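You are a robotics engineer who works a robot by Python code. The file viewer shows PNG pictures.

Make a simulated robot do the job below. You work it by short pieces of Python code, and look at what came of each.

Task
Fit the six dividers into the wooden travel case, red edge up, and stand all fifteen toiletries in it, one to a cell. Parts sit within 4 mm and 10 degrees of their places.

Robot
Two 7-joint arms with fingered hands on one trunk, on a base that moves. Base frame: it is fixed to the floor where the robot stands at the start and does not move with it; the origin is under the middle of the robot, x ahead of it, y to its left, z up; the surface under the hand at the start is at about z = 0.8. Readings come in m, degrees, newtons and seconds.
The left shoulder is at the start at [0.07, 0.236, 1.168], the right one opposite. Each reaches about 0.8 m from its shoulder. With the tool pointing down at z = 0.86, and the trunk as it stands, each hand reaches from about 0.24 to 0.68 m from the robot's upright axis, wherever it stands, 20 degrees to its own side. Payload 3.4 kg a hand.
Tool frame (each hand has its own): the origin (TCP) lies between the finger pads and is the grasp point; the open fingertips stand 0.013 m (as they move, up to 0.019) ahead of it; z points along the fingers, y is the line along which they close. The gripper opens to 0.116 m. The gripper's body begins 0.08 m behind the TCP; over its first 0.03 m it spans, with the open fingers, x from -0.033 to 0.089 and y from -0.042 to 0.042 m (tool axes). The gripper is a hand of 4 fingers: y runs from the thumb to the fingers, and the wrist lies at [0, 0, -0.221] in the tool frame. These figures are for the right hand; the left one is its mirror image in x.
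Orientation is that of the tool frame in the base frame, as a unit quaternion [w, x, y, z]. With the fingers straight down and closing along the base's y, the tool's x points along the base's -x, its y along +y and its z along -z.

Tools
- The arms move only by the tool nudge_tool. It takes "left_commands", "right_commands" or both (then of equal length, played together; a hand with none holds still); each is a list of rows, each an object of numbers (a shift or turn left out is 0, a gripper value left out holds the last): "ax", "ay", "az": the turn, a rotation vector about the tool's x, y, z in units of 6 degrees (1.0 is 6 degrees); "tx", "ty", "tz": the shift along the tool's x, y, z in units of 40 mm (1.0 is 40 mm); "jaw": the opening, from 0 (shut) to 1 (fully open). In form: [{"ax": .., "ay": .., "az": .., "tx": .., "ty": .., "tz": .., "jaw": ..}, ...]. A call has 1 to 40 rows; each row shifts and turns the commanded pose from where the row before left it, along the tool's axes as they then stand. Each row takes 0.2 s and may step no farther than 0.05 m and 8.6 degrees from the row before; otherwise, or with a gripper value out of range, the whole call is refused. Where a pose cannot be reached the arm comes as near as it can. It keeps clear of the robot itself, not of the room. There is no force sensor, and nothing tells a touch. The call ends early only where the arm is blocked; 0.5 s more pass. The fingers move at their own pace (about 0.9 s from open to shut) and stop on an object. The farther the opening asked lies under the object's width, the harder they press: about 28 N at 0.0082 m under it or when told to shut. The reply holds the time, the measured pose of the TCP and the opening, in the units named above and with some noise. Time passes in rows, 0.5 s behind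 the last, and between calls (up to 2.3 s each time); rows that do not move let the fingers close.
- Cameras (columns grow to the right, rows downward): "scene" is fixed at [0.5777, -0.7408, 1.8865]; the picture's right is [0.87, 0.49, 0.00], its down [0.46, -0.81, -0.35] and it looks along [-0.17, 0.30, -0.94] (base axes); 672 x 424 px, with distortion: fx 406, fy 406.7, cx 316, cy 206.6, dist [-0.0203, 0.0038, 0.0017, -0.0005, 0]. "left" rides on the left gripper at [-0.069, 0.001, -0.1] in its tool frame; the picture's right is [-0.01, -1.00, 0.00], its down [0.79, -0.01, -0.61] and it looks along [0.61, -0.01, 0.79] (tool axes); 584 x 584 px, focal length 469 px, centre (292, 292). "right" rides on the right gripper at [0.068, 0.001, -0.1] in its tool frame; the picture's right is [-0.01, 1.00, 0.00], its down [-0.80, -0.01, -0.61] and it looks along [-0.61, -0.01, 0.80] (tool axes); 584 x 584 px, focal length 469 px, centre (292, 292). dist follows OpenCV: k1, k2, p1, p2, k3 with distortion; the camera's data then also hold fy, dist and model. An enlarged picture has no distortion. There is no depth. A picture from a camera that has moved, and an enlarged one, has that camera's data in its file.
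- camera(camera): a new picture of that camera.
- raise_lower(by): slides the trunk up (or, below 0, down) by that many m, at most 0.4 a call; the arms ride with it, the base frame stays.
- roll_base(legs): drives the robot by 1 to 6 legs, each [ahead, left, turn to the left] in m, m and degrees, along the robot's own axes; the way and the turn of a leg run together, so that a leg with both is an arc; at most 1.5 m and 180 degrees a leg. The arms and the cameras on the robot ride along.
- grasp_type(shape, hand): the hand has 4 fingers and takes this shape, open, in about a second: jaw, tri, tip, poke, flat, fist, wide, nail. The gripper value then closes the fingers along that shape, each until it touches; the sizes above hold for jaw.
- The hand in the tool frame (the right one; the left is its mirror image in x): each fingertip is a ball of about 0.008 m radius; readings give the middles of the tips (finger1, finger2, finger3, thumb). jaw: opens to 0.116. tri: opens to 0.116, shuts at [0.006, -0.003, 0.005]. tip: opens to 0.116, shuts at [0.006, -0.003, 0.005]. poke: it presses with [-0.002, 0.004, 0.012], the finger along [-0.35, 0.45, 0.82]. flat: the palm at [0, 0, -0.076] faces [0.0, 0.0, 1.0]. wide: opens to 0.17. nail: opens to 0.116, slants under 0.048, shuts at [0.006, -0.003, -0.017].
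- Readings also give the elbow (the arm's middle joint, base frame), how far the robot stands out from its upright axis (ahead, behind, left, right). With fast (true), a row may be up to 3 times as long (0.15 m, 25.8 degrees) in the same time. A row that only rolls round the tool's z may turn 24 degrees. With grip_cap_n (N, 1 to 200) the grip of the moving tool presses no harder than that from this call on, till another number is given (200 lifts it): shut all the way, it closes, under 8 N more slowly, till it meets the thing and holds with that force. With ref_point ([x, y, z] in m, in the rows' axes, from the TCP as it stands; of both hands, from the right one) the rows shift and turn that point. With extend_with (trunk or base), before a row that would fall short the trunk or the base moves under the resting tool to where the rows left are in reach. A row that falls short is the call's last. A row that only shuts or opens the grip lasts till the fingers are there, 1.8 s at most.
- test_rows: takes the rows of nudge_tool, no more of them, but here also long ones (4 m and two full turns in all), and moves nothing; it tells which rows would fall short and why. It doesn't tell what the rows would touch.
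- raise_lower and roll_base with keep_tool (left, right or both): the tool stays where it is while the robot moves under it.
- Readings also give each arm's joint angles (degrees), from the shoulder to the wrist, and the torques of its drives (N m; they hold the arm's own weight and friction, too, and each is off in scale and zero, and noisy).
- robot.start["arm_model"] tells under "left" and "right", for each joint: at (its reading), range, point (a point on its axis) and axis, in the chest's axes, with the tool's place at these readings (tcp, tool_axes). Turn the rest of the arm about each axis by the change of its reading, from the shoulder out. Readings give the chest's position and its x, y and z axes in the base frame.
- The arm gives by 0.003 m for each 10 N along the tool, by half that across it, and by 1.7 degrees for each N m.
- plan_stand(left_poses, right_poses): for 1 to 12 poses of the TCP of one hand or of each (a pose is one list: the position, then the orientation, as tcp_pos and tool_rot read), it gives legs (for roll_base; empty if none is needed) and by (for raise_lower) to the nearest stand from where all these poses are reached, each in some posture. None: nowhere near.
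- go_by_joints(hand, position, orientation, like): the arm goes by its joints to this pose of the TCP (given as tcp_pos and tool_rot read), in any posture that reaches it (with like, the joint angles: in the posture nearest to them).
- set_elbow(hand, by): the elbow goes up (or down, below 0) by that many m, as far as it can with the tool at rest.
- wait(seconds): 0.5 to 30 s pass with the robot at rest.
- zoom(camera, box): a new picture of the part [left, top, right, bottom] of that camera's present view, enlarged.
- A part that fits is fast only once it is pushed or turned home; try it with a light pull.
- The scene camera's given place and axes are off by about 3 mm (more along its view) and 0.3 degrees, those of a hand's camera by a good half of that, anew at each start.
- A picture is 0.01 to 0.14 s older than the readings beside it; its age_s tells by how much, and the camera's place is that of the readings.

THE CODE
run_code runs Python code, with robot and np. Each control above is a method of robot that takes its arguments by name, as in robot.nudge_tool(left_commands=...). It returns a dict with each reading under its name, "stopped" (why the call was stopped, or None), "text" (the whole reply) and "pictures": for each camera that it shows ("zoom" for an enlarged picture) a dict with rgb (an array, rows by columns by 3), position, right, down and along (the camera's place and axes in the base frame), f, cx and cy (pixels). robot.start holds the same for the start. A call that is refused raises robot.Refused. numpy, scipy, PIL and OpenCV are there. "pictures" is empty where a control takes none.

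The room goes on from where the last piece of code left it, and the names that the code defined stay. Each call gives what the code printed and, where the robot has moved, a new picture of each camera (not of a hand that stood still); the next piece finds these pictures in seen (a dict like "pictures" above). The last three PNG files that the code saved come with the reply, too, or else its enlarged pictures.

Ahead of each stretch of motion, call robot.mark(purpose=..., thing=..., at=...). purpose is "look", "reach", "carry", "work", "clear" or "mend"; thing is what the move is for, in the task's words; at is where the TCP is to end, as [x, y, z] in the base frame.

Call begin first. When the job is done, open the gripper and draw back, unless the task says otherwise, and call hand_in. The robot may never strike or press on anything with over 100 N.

Request:
begin()

```text
The code runs in /workdir/runs/start0.
time_s: 0.0
left_tcp_pos: [0.4695, -0.0449, 1.1149]
left_tool_rot: [0.0, 0.0, 1.0, 0.001]
left_opening: 0.1159
left_shape: jaw
left_fingertips: [[-0.0182, 0.0659, 0.0052], [0.019, 0.0655, 0.0056], [0.0191, -0.0656, 0.0046], [-0.0191, -0.0661, 0.0051]]
left_joint angles: [105.1, 1.6, -78.4, 66.8, -80.4, 106.7, -21.8]
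left_joint torques: [13.11, 1.08, 5.57, -1.35, -0.09, 0.25, 0.22]
left_elbow: [0.332, 0.2154, 1.2453]
right_tcp_pos: [0.2154, -0.6712, 1.0599]
right_tool_rot: [0.0, 0.0, 1.0, 0.001]
right_opening: 0.116
right_shape: jaw
right_fingertips: [[0.0191, 0.0663, 0.0049], [-0.0186, 0.0662, 0.005], [-0.019, -0.0667, 0.0052], [0.0196, -0.066, 0.0051]]
right_joint angles: [48.2, 124.7, -56.3, 83.1, -67.6, 90.1, 55.3]
right_joint torques: [-0.83, 5.83, 4.09, -2.21, 0.05, -0.07, 0.03]
right_elbow: [-0.0199, -0.4726, 1.2723]
trunk travel left (down, up): [-0.675, 0.265]
robot x, y, heading: [0.0009, -0.0009, 0.2]
stands out: [0.565, 0.263, 0.291, 0.747]
chest position: [0.0014, -0.0024, 1.169]
chest axes: [[1.0, 0.0, -0.0018], [0.0, 1.0, 0.0022], [0.0018, -0.0022, 1.0]]
at 0 s; pictures: scene, right, left
```

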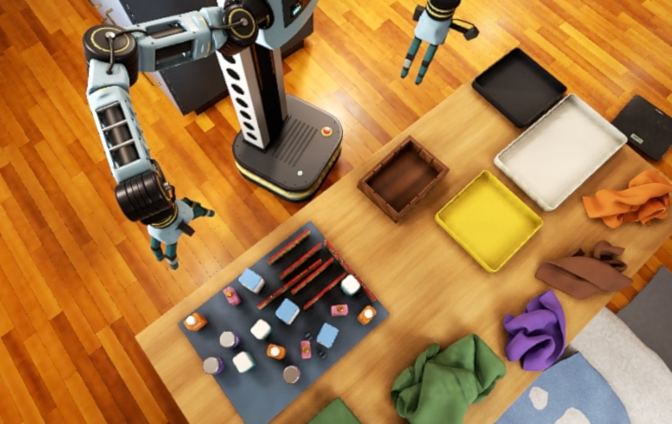

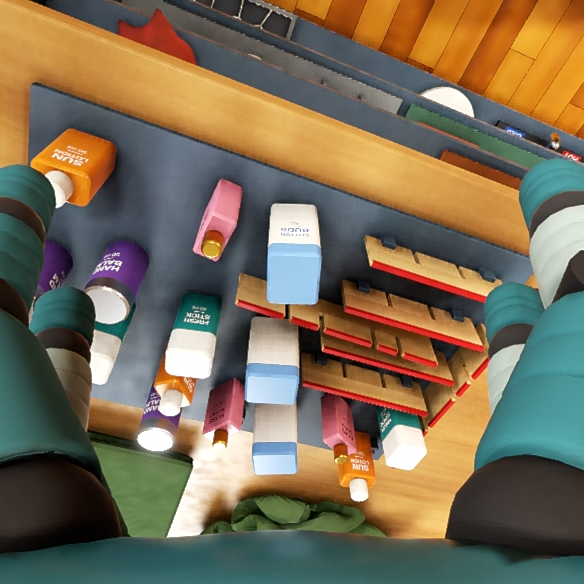

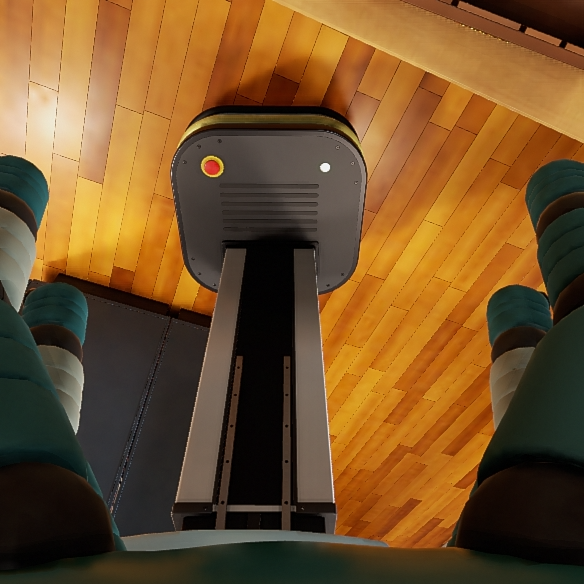

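```python
import numpy as np, json
from PIL import Image
print(robot.start.keys())
for k,v in robot.start['pictures'].items():
    print(k,{a:(b if a!='rgb' else b.shape) for a,b in v.items()})
print(robot.start['arm_model'])
z1=robot.zoom(camera='scene',box=[345,125,465,235])
z2=robot.zoom(camera='scene',box=[245,210,395,330])
z3=robot.zoom(camera='scene',box=[170,255,390,395])
print({a:(b if a!='rgb' else b.shape) for a,b in z1['pictures']['zoom'].items()})
print(z1['text'])
```

```text
dict_keys(['stopped', 'text', 'time_s', 'left_tcp_pos', 'left_tool_rot', 'left_opening', 'left_shape', 'left_fingertips', 'left_joint angles', 'left_joint torques', 'left_elbow', 'right_tcp_pos', 'right_tool_rot', 'right_opening', 'right_shape', 'right_fingertips', 'right_joint angles', 'right_joint torques', 'right_elbow', 'trunk travel left (down, up)', 'robot x, y, heading', 'stands out', 'chest position', 'chest axes', 'pictures', 'arm_model'])
scene {'position': array([ 0.5777, -0.7408,  1.8865]), 'right': array([0.869 , 0.4949, 0.    ]), 'down': array([ 0.4639, -0.8147, -0.3479]), 'along': array([-0.1722,  0.3023, -0.9375]), 'f': 406.0, 'cx': 316.0, 'cy': 206.6, 'fy': 406.7, 'dist': array([-0.0203,  0.0038,  0.0017, -0.0005,  0.    ]), 'model': 'radial', 'age_s': 0.066, 'rgb': (424, 672, 3)}
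right {'position': array([ 0.1489, -0.6707,  1.1598]), 'right': array([0.0084, 1.    , 0.0025]), 'down': array([ 0.7946, -0.0083,  0.6071]), 'along': array([ 0.607 , -0.0032, -0.7946]), 'f': 469.2, 'cx': 292.0, 'cy': 292.0, 'age_s': 0.051, 'rgb': (584, 584, 3)}
left {'position': array([ 0.5376, -0.0443,  1.2153]), 'right': array([ 0.0092, -1.    , -0.0011]), 'down': array([-0.7947, -0.008 ,  0.6069]), 'along': array([-0.6069, -0.0047, -0.7947]), 'f': 469.2, 'cx': 292.0, 'cy': 292.0, 'age_s': 0.026, 'rgb': (584, 584, 3)}
{'left': {'at': [105.12, 1.62, -78.35, 66.82, -80.42, 106.68, -21.84], 'range': [[-66.0, 170.0], [-23.0, 147.0], [-147.0, 147.0], [2.0, 144.0], [-164.0, 164.0], [-115.0, 115.0], [-172.0, 172.0]], 'point': [[0.0679, 0.1718, -0.0002], [0.0679, 0.2387, -0.0003], [0.147, 0.241, 0.0212], [0.331, 0.2185, 0.0773], [0.3912, 0.1441, 0.1102], [0.4646, -0.0393, 0.1703], [0.4647, -0.0394, 0.1153]], 'axis': [[0.0, -1.0, 0.0022], [-0.2626, 0.0021, 0.9649], [-0.9645, -0.0289, -0.2624], [0.2627, -0.2038, -0.9431], [-0.3556, 0.8882, -0.291], [0.9282, 0.3721, 0.0017], [-0.0031, 0.0033, 1.0]], 'slides': [False, False, False, False, False, False, False], 'tcp': [0.4653, -0.04, -0.0512], 'tool_axes': [[-1.0, -0.0001, -0.0031], [-0.0001, 1.0, -0.0033], [0.0031, -0.0033, -1.0]]}, 'right': {'at': [48.19, 124.73, -56.33, 83.15, -67.55, 90.08, 55.3], 'range': [[-66.0, 170.0], [-23.0, 147.0], [-147.0, 147.0], [2.0, 144.0], [-164.0, 164.0], [-115.0, 115.0], [-172.0, 172.0]], 'point': [[0.0679, -0.1666, 0.0006], [0.0679, -0.2335, 0.0007], [0.033, -0.3009, 0.032], [-0.0232, -0.4717, 0.1038], [0.0415, -0.5486, 0.1153], [0.2113, -0.666, 0.1164], [0.2114, -0.6662, 0.0614]], 'axis': [[0.0, -1.0, 0.0022], [-0.6653, -0.0016, -0.7465], [-0.4253, -0.821, 0.3809], [0.2136, 0.3179, 0.9238], [0.8225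, -0.5688, 0.0056], [0.5688, 0.8225, -0.0012], [0.0028, -0.0034, -1.0]], 'slides': [False, False, False, False, False, False, False], 'tcp': [0.2119, -0.6668, -0.105], 'tool_axes': [[-1.0, -0.0005, -0.0028], [-0.0005, 1.0, -0.0034], [0.0028, -0.0034, -1.0]]}}
{'position': array([ 0.5777, -0.7408,  1.8865]), 'right': array([0.869 , 0.4949, 0.    ]), 'down': array([ 0.4639, -0.8147, -0.3479]), 'along': array([-0.1722,  0.3023, -0.9375]), 'f': 1555.1, 'cx': -6.3, 'cy': 313.7, 'age_s': 0.066, 'rgb': (422, 672, 3)}
3.83 times; it has an f, cx and cy of its own
at 0 s; pictures: 002_zoom.png, 003_zoom.png, 004_zoom.png
```

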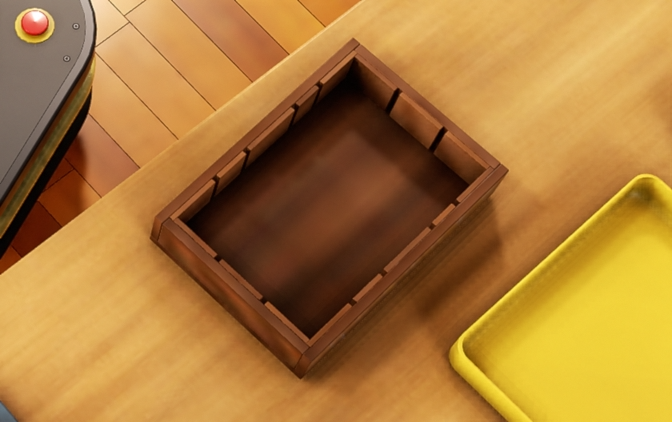

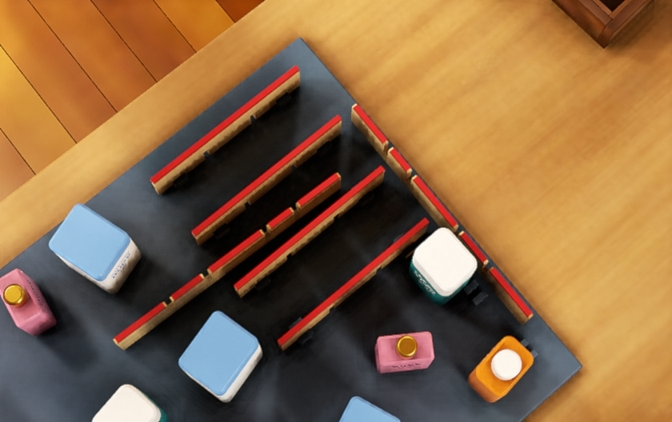

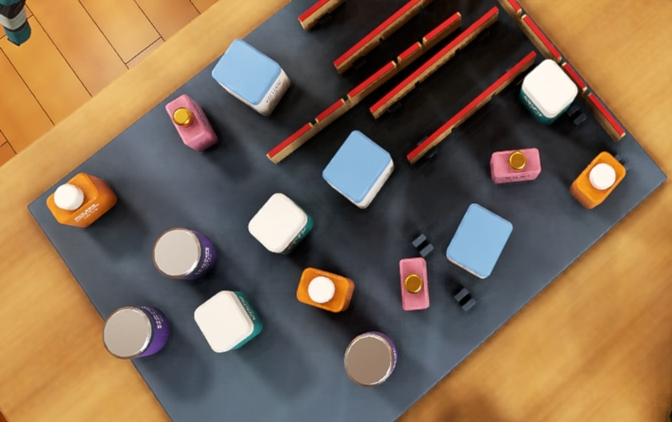

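```python
import pickle, os, cv2
P={}
P['scene0']=robot.start['pictures']['scene']; P['right0']=robot.start['pictures']['right']; P['left0']=robot.start['pictures']['left']
P['z1']=z1['pictures']['zoom'];P['z2']=z2['pictures']['zoom'];P['z3']=z3['pictures']['zoom']
def zoom(cam,box,name):
    r=robot.zoom(camera=cam,box=box); P[name]=r['pictures']['zoom']; 
    p=P[name]; print(name,p['rgb'].shape,p['f'],p['cx'],p['cy'])
    return p
def save(p,name,scale=1,box=None,gamma=1.0):
    im=p['rgb'] if isinstance(p,dict) else p
    if box is not None: im=im[box[1]:box[3],box[0]:box[2]]
    im=np.asarray(im)
    if gamma!=1.0: im=(255*(im/255.0)**gamma).astype(np.uint8)
    if scale!=1: im=cv2.resize(im,None,fx=scale,fy=scale,interpolation=cv2.INTER_CUBIC)
    Image.fromarray(im).save(name+'.png')
zoom('right',[225,210,515,450],'r1')
zoom('right',[20,100,340,500],'r2')
zoom('right',[200,330,440,520],'r3')
save(P['r1'],'a',2);save(P['r2'],'b',2);save(P['r3'],'c',2)
```

```text
r1 (584, 584, 3) 944.9 134.9 215.5
r2 (584, 584, 3) 685.1 426.3 280.3
r3 (584, 584, 3) 1141.8 223.9 -31.6
at 0 s; pictures: a.png, b.png, c.png
```

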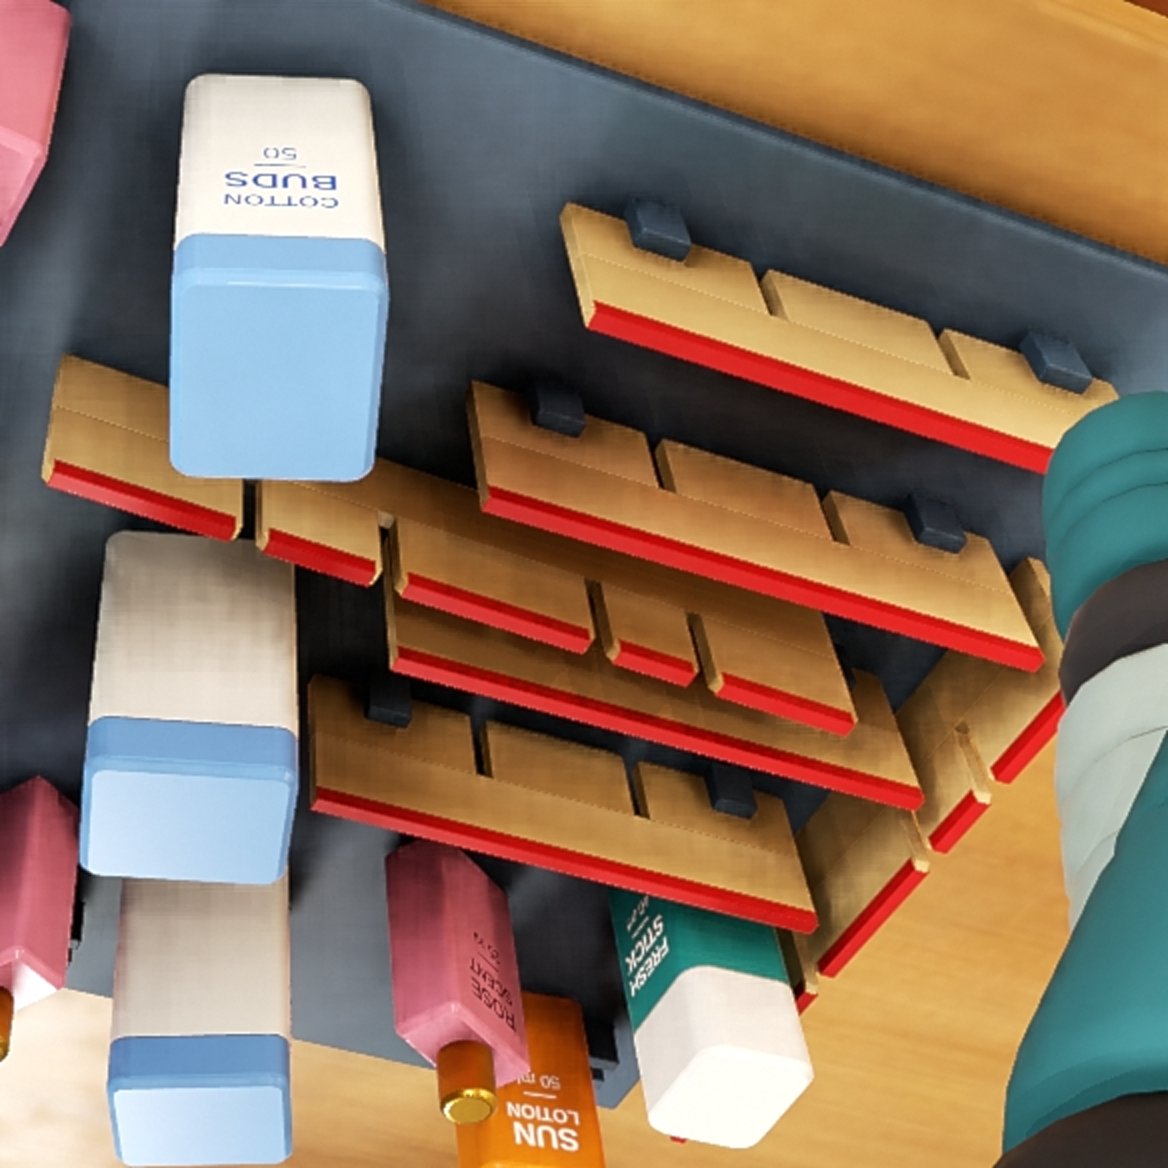

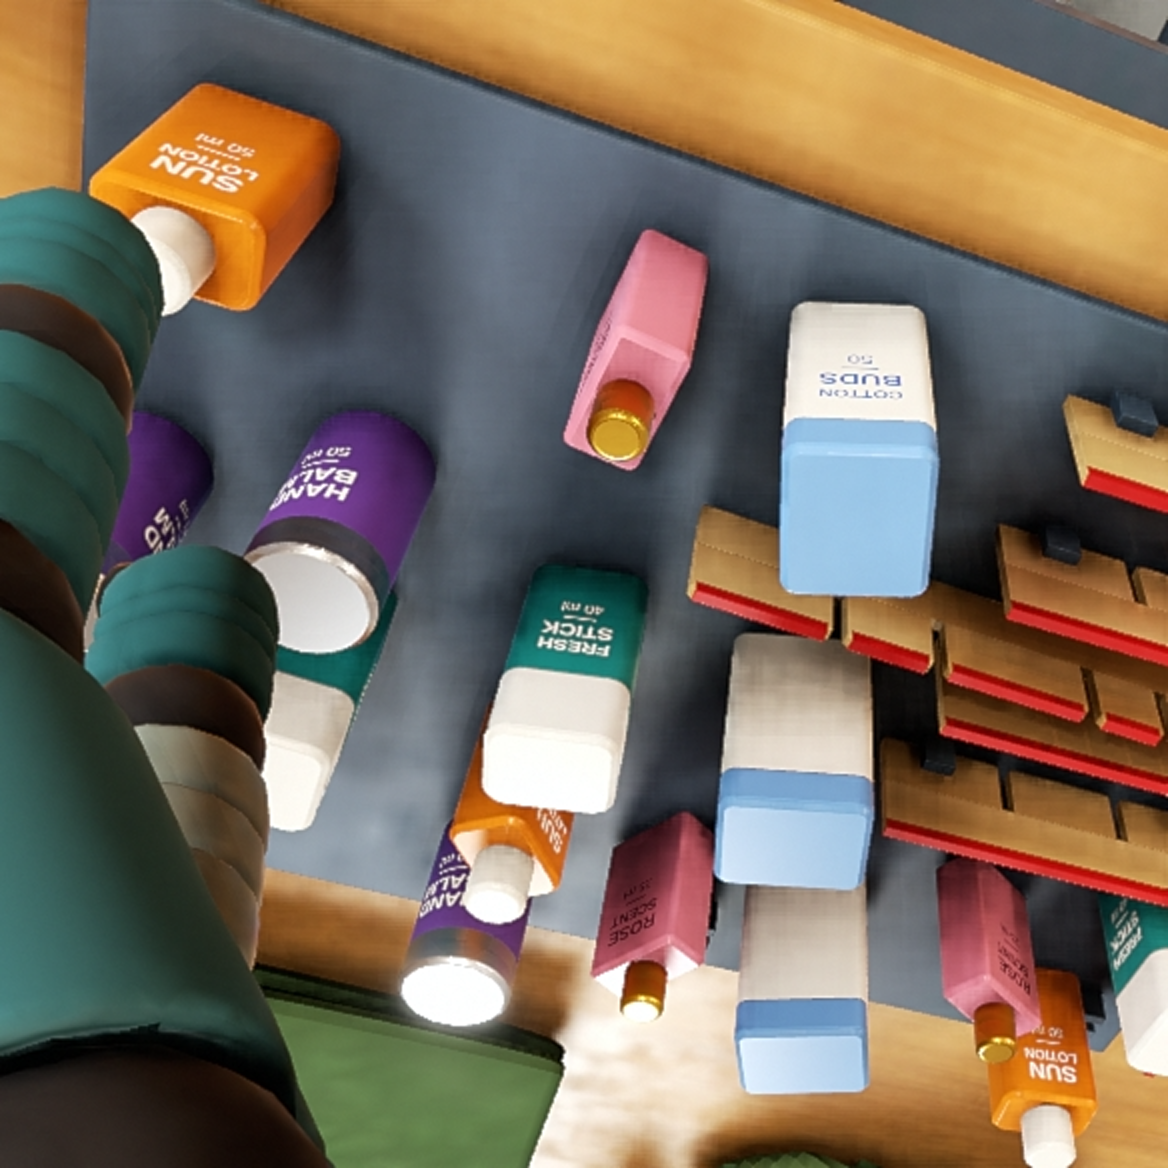

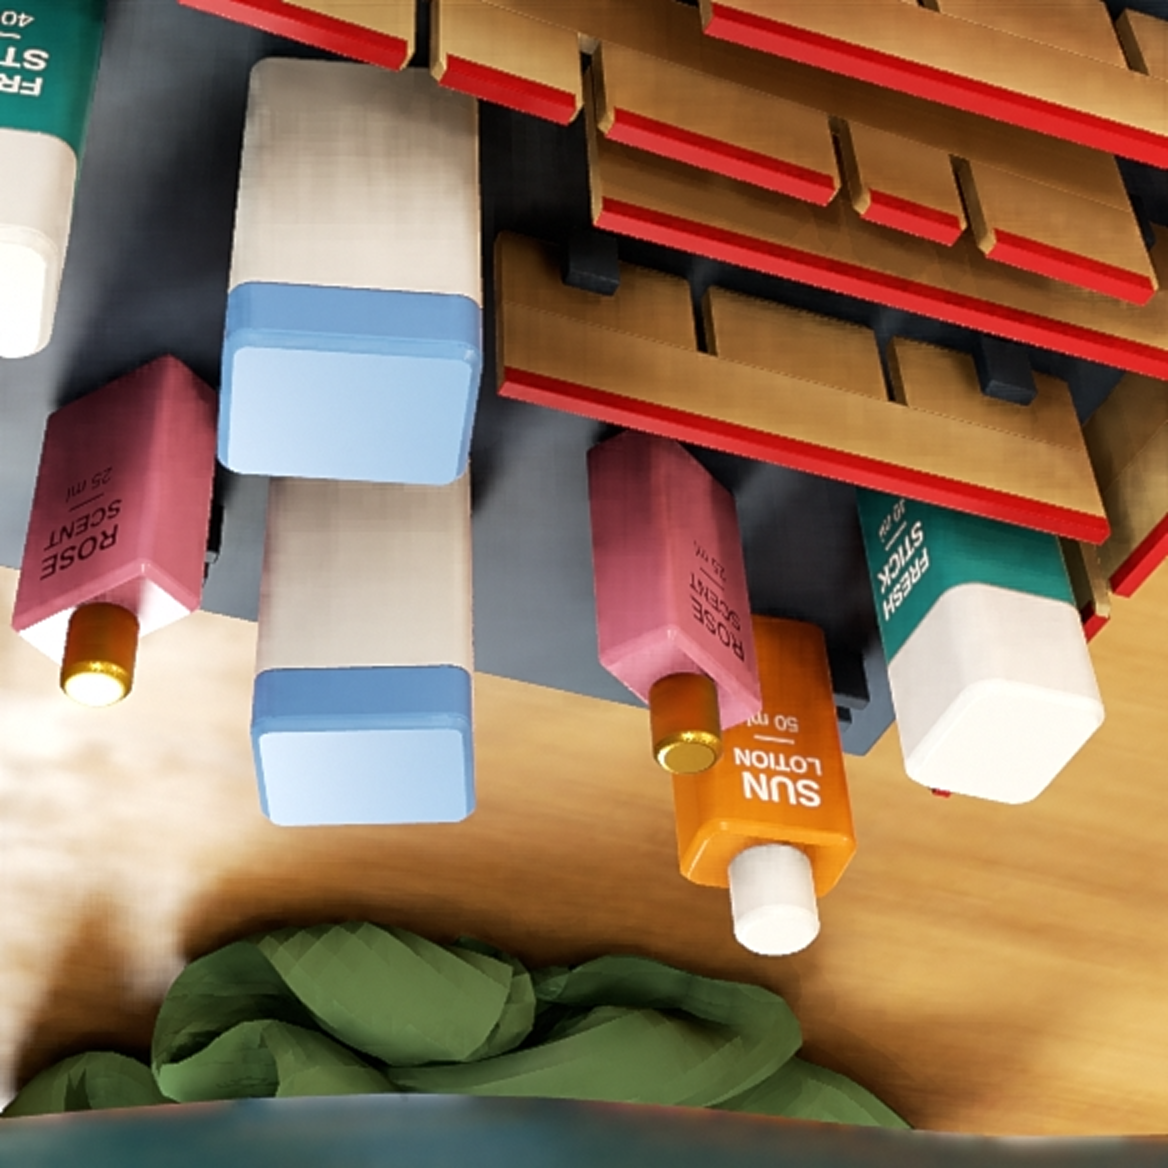

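```python
zoom('scene',[300,228,412,298],'s1')
zoom('scene',[300,262,412,332],'s2')
zoom('scene',[245,225,357,295],'s3')
zoom('scene',[245,262,357,332],'s4')
save(P['s1'],'a',2,gamma=0.7);save(P['s2'],'b',2,gamma=0.7);save(P['s4'],'c',2,gamma=0.7)
```

```text
s1 (422, 672, 3) 2433.8 95.6 -126.5
s2 (422, 672, 3) 2431.9 95.5 -329.9
s3 (422, 672, 3) 2433.8 425.9 -108.3
s4 (422, 672, 3) 2433.8 425.9 -330.1
at 0 s; pictures: a.png, b.png, c.png
```

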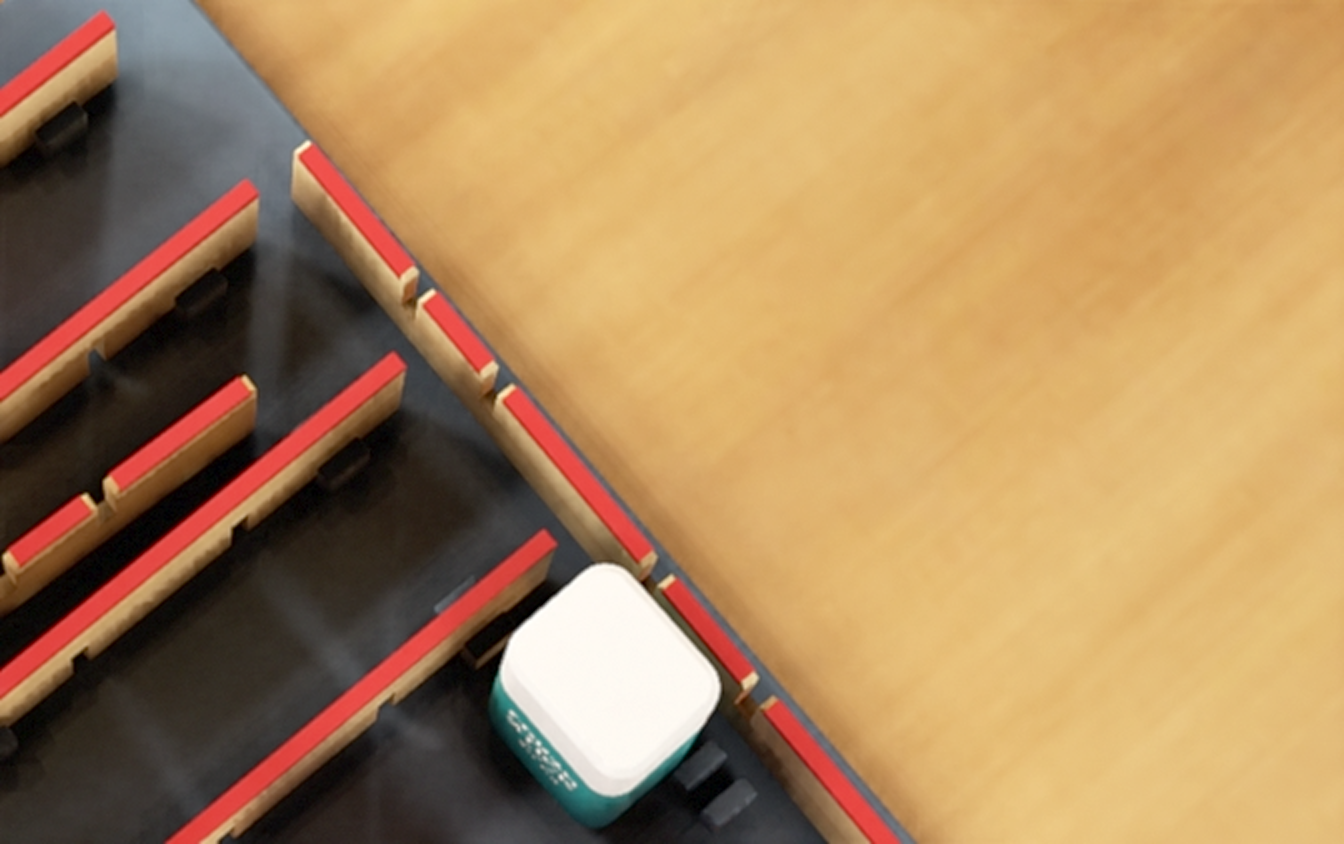

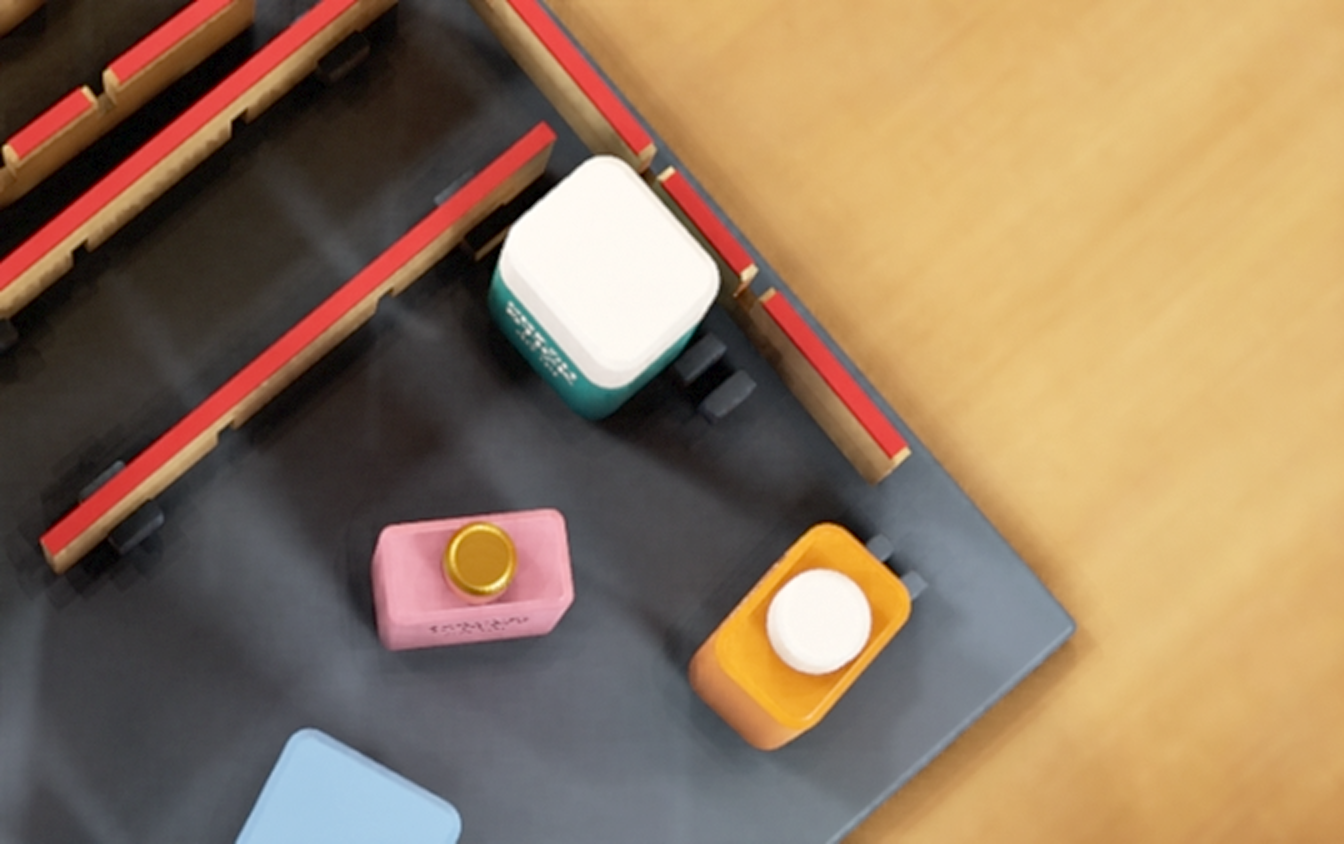

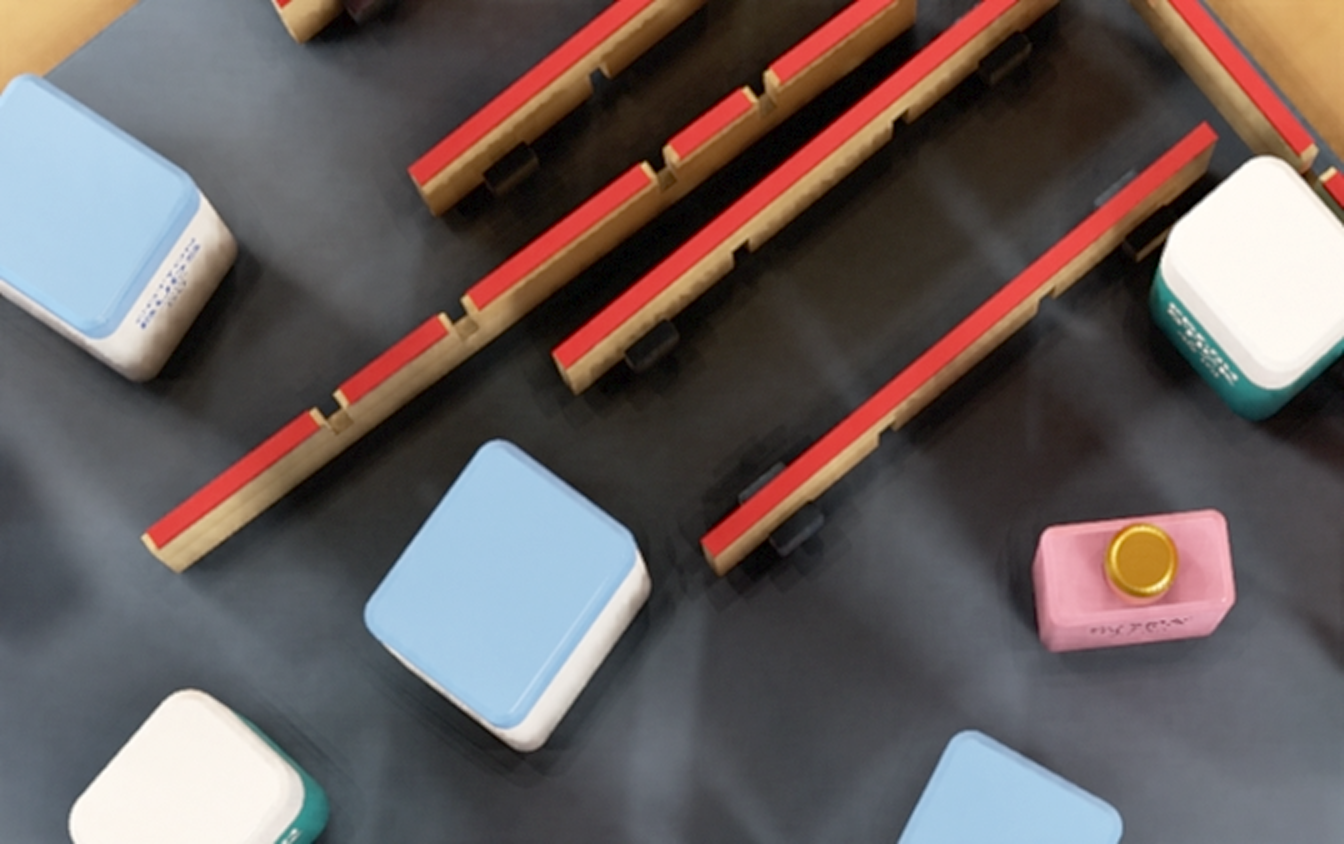

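```python
from scipy.spatial.transform import Rotation as R
from scipy.optimize import least_squares
def ray(p,u,v):
    x=(u-p['cx'])/p['f']; y=(v-p['cy'])/p.get('fy',p['f'])
    if 'dist' in p and p['dist'] is not None:
        K=np.eye(3)
        x,y=cv2.undistortPoints(np.array([[[x,y]]],float),K,np.array(p['dist'],float))[0,0]
    d=p['along']+x*p['right']+y*p['down']
    return np.array(p['position'],float),d/np.linalg.norm(d)
def proj(p,X):
    X=np.atleast_2d(X)-p['position']
    z=X@p['along']; x=X@p['right']/z; y=X@p['down']/z
    if 'dist' in p and p['dist'] is not None:
        k1,k2,p1,p2,k3=p['dist']; r2=x*x+y*y; rad=1+k1*r2+k2*r2**2+k3*r2**3
        x,y=x*rad+2*p1*x*y+p2*(r2+2*x*x), y*rad+p1*(r2+2*y*y)+2*p2*x*y
    return np.c_[p['f']*x+p['cx'],p.get('fy',p['f'])*y+p['cy']]
def onz(p,u,v,z):
    o,d=ray(p,u,v); return o+d*(z-o[2])/d[2]
def tri(obs):
    A=np.zeros((3,3));b=np.zeros(3);rs=[]
    for p,u,v in obs:
        o,d=ray(p,u,v);M=np.eye(3)-np.outer(d,d);A+=M;b+=M@o;rs.append((o,M))
    X=np.linalg.solve(A,b)
    return X,[round(1000*np.linalg.norm(M@(X-o)),2) for o,M in rs]
np.set_printoptions(precision=4,suppress=True,linewidth=160)
zoom('scene',[348,130,460,200],'c1')
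zoom('scene',[348,160,460,230],'c2')
save(P['c1'],'a',2,gamma=0.6);save(P['c2'],'b',2,gamma=0.6);save(P['s3'],'c',2,gamma=0.7)
```

```text
c1 (422, 672, 3) 2422.6 -191.1 460.1
c2 (422, 672, 3) 2424.4 -191.3 281.0
at 0 s; pictures: a.png, b.png, c.png
```

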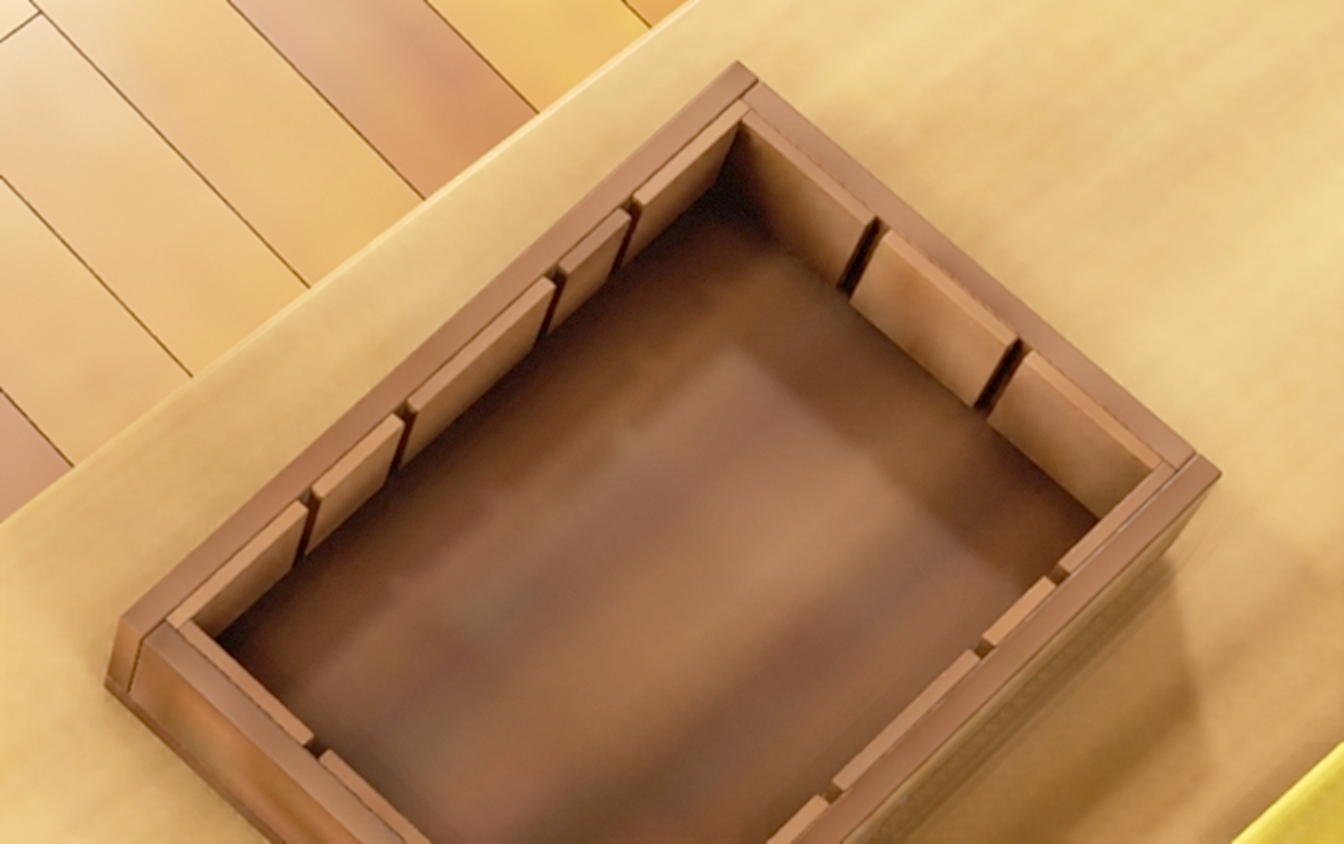

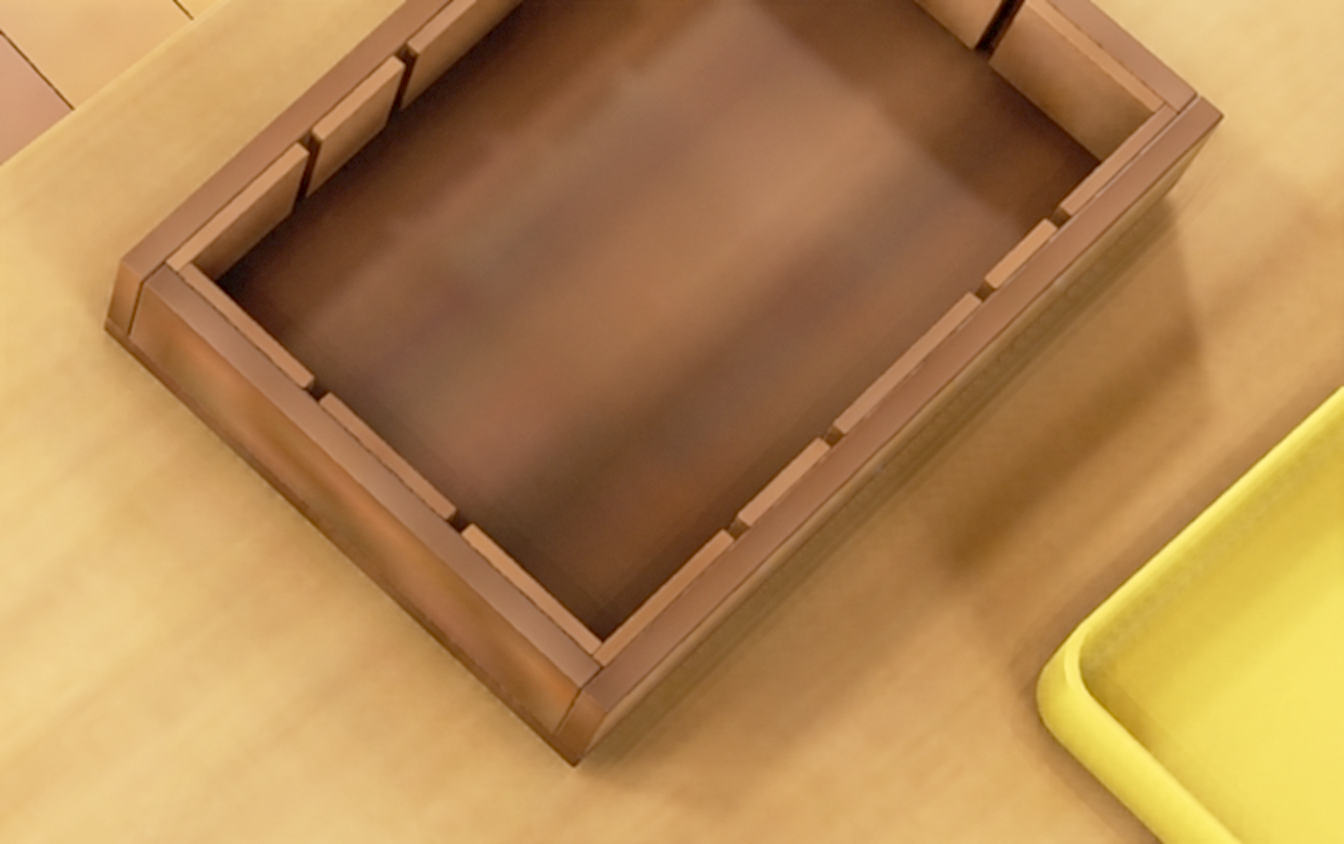

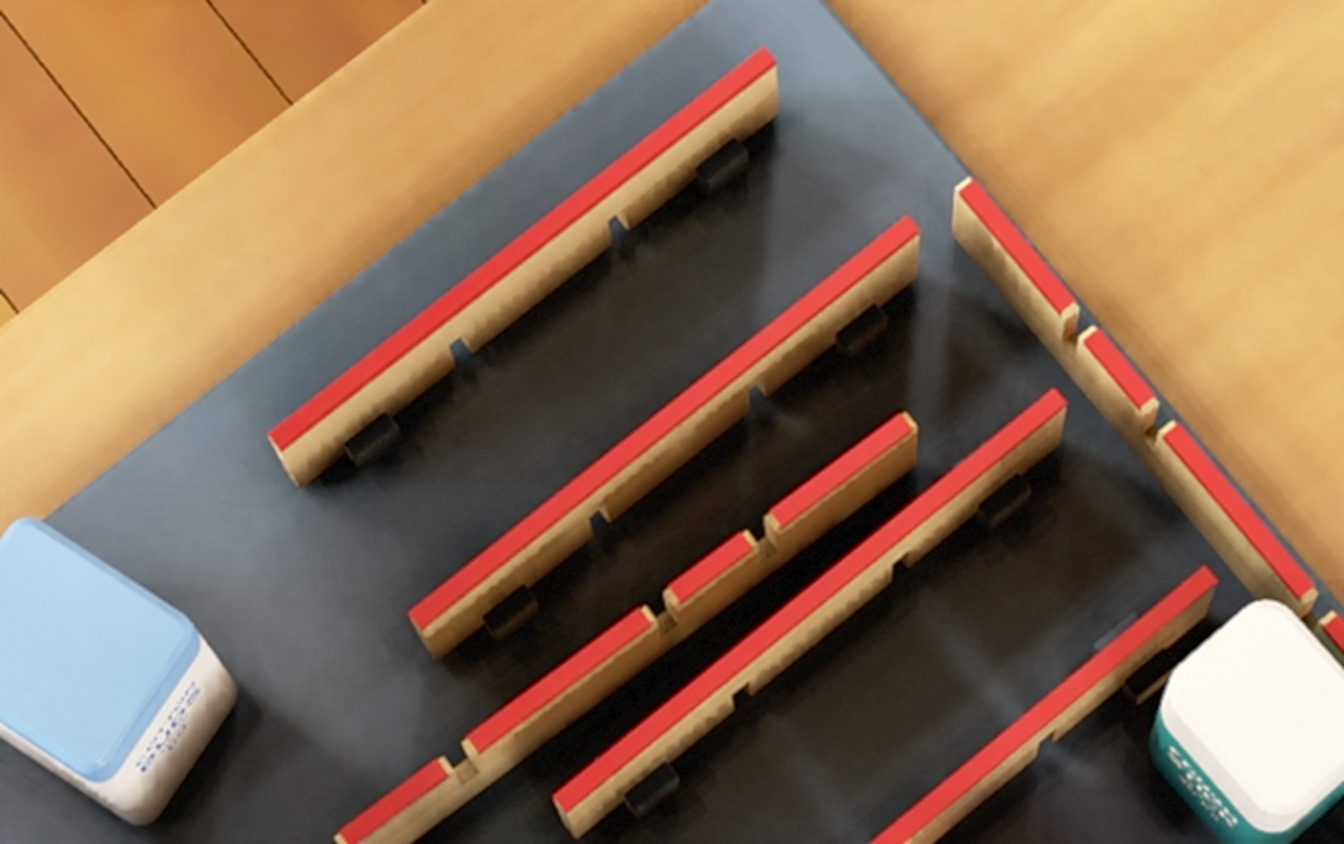

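```python
def T(*obs):
    return tri([(P[n],u/s,v/s) for n,u,v,s in obs])
pairs={
'S1 L near':(('s3',268,435,2),('r1',597,303,2)),
'S1 L far':(('s3',279,450,2),('r1',590,328,2)),
'S2 L near':(('s3',409,612,2),('r1',490,487,2)),
'S2 L far':(('s3',420,627,2),('r1',483,511,2)),
'S2 R near':(('s3',908,216,2),('r1',1043,651,2)),
'S2 R far':(('s3',919,231,2),('r1',1035,671,2)),
'S3 L near':(('s3',553,797,2),('r1',398,647,2)),
'S3 L far':(('s3',565,812,2),('r1',392,670,2)),
'S3 R near':(('s3',1056,390,2),('r1',923,790,2)),
'S3 R far':(('s3',1067,405,2),('r1',917,809,2)),
'S4 L near':(('s4',702,541,2),('r1',317,788,2)),
'S4 L far':(('s4',713,557,2),('r1',312,810,2)),
'S4 R near':(('s4',1205,122,2),('r1',817,914,2)),
'S4 R far':(('s4',1217,137,2),('r1',812,932,2)),
'L1 L near':(('s4',147,532,2),('r1',55,460,2)),
'L1 L far':(('s4',159,548,2),('r1',49,482,2)),
'L1 R near':(('s3',901,414,2),('r1',856,716,2)),
'L1 R far':(('s3',911,429,2),('r1',848,735,2)),
'pink3 cap':(('s2',481,558,2),('r3',686,750,2)),
'orange3 cap':(('s2',820,619,2),('r3',775,927,2)),
'pink1 cap':(('z3',182,116,1),('r2',618,436,2)),
'pink2 cap':(('z3',413,284,1),('r3',96,685,2)),
'orange2 cap':(('z3',321,290,1),('r2',496,900,2)),
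'balm3':(('z3',369,359,1),('r2',455,990,2)),
'balm1':(('z3',178,253,1),('r2',311,598,2)),
'buds1':(('z3',245,73,1),('r1',275,380,2)),
'buds2':(('z3',357,167,1),('r3',348,415,2)),
'buds3':(('z3',479,240,1),('r3',364,778,2)),
'stick3':(('s2',610,262,2),('r3',1003,745,2)),
'stick1':(('z3',278,222,1),('r2',549,772,2)),
'mat corner':(('s2',1076,626,2),('r3',862,754,2)),
'mat corner2':(('z3',28,206,1),('right0',32,83,1)),
}
for k,o in pairs.items(): print(k,*T(*o))
```

```text
S1 L near [ 0.353  -0.6041  0.8526] [np.float64(3.89), np.float64(3.89)]
S1 L far [ 0.3572 -0.6057  0.855 ] [np.float64(3.57), np.float64(3.57)]
S2 L near [ 0.3992 -0.6218  0.8525] [np.float64(4.05), np.float64(4.05)]
S2 L far [ 0.4033 -0.6235  0.8553] [np.float64(3.84), np.float64(3.84)]
S2 R near [ 0.4496 -0.4929  0.8505] [np.float64(4.21), np.float64(4.21)]
S2 R far [ 0.4535 -0.4949  0.8529] [np.float64(3.87), np.float64(3.87)]
S3 L near [ 0.4456 -0.6399  0.8522] [np.float64(3.79), np.float64(3.79)]
S3 L far [ 0.4498 -0.6414  0.8552] [np.float64(3.62), np.float64(3.62)]
S3 R near [ 0.4963 -0.5108  0.8502] [np.float64(4.06), np.float64(4.06)]
S3 R far [ 0.5001 -0.5127  0.8528] [np.float64(3.63), np.float64(3.63)]
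S4 L near [ 0.4922 -0.6577  0.8521] [np.float64(3.85), np.float64(3.85)]
S4 L far [ 0.4961 -0.6593  0.8555] [np.float64(3.5), np.float64(3.5)]
S4 R near [ 0.5424 -0.5288  0.8508] [np.float64(4.13), np.float64(4.13)]
S4 R far [ 0.5461 -0.5305  0.8535] [np.float64(3.71), np.float64(3.71)]
L1 L near [ 0.3908 -0.7129  0.8533] [np.float64(3.54), np.float64(3.54)]
L1 L far [ 0.395  -0.7143  0.8552] [np.float64(3.46), np.float64(3.46)]
L1 R near [ 0.4697 -0.5321  0.8511] [np.float64(3.95), np.float64(3.95)]
L1 R far [ 0.4734 -0.5342  0.8536] [np.float64(3.71), np.float64(3.71)]
pink3 cap [ 0.5737 -0.6199  0.8845] [np.float64(4.04), np.float64(4.04)]
orange3 cap [ 0.6382 -0.5969  0.8875] [np.float64(3.73), np.float64(3.73)]
pink1 cap [ 0.3203 -0.7229  0.8877] [np.float64(3.42), np.float64(3.42)]
pink2 cap [ 0.5472 -0.7411  0.886 ] [np.float64(3.14), np.float64(3.14)]
orange2 cap [ 0.4876 -0.7797  0.8878] [np.float64(3.01), np.float64(3.01)]
balm3 [ 0.5446 -0.8044  0.8798] [np.float64(3.33), np.float64(3.33)]
balm1 [ 0.3747 -0.8117  0.8794] [np.float64(2.56), np.float64(2.56)]
buds1 [ 0.3462 -0.668   0.887 ] [np.float64(2.8), np.float64(2.8)]
buds2 [ 0.4645 -0.6873  0.8877] [np.float64(3.26), np.float64(3.26)]
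buds3 [ 0.576  -0.6878  0.889 ] [np.float64(3.28), np.float64(3.28)]
stick3 [ 0.5689 -0.555   0.887 ] [np.float64(3.91), np.float64(3.91)]
stick1 [ 0.4317 -0.7545  0.888 ] [np.float64(3.89), np.float64(3.89)]
mat corner [ 0.6916 -0.56    0.8096] [np.float64(4.25), np.float64(4.25)]
mat corner2 [ 0.2302 -0.8469  0.8161] [np.float64(2.46), np.float64(2.46)]
at 0 s; pictures: none, as the robot has not moved
```

```python
def Rq(q): return R.from_quat([q[1],q[2],q[3],q[0]])
def qR(r):
    q=r.as_quat(); return [float(q[3]),float(q[0]),float(q[1]),float(q[2])]
def tips(st,h):
    return np.array(st[h+'_tcp_pos'])+Rq(st[h+'_tool_rot']).apply(np.array(st[h+'_fingertips']))
def draw(p,pts=None,lines=None,scale=2,gamma=1.0,box=None,col=(0,255,0),img=None,rad=3):
    if img is None:
        im=p['rgb']
        if gamma!=1.0: im=(255*(im/255.0)**gamma).astype(np.uint8)
        im=cv2.resize(np.ascontiguousarray(im),None,fx=scale,fy=scale,interpolation=cv2.INTER_CUBIC)
    else: im=img
    def ip(a): return (int(round((a[0]*scale-0.5)*16)),int(round((a[1]*scale-0.5)*16)))
    if pts is not None:
        for a in proj(p,pts):
            if np.all(np.abs(a)<1e4): cv2.circle(im,ip(a),rad*16,col,1,cv2.LINE_AA,4)
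    if lines is not None:
        for L in lines:
            L=np.array(L)
            if np.any((L-p['position'])@p['along']<0.01): continue
            a=proj(p,L)
            if np.all(np.abs(a)<2e4):
                for i in range(len(a)-1): cv2.line(im,ip(a[i]),ip(a[i+1]),col,1,cv2.LINE_AA,4)
    return im
zoom('scene',[118,200,230,275],'hR')
zoom('scene',[375,15,487,90],'hL')
zoom('scene',[190,60,380,210],'base')
st=robot.start
save(draw(P['hR'],tips(st,'right')),'a');save(draw(P['hL'],tips(st,'left')),'b');save(P['base'],'c',2)
print(proj(P['hR'],tips(st,'right'))*2,proj(P['hL'],tips(st,'left'))*2)
```

```text
hR (422, 672, 3) 2282.3 1136.5 38.0
hL (422, 672, 3) 2241.0 -304.2 1067.4
base (422, 672, 3) 1137.9 423.2 412.8
[[ 912.2527   84.1161]
 [1072.0379  175.5212]
 [ 659.573   770.5345]
 [ 493.4934  665.1875]] [[766.7298 329.9101]
 [608.7277 265.4162]
 [351.2139 692.9611]
 [515.7543 771.1226]]
at 0 s; pictures: a.png, b.png, c.png
```

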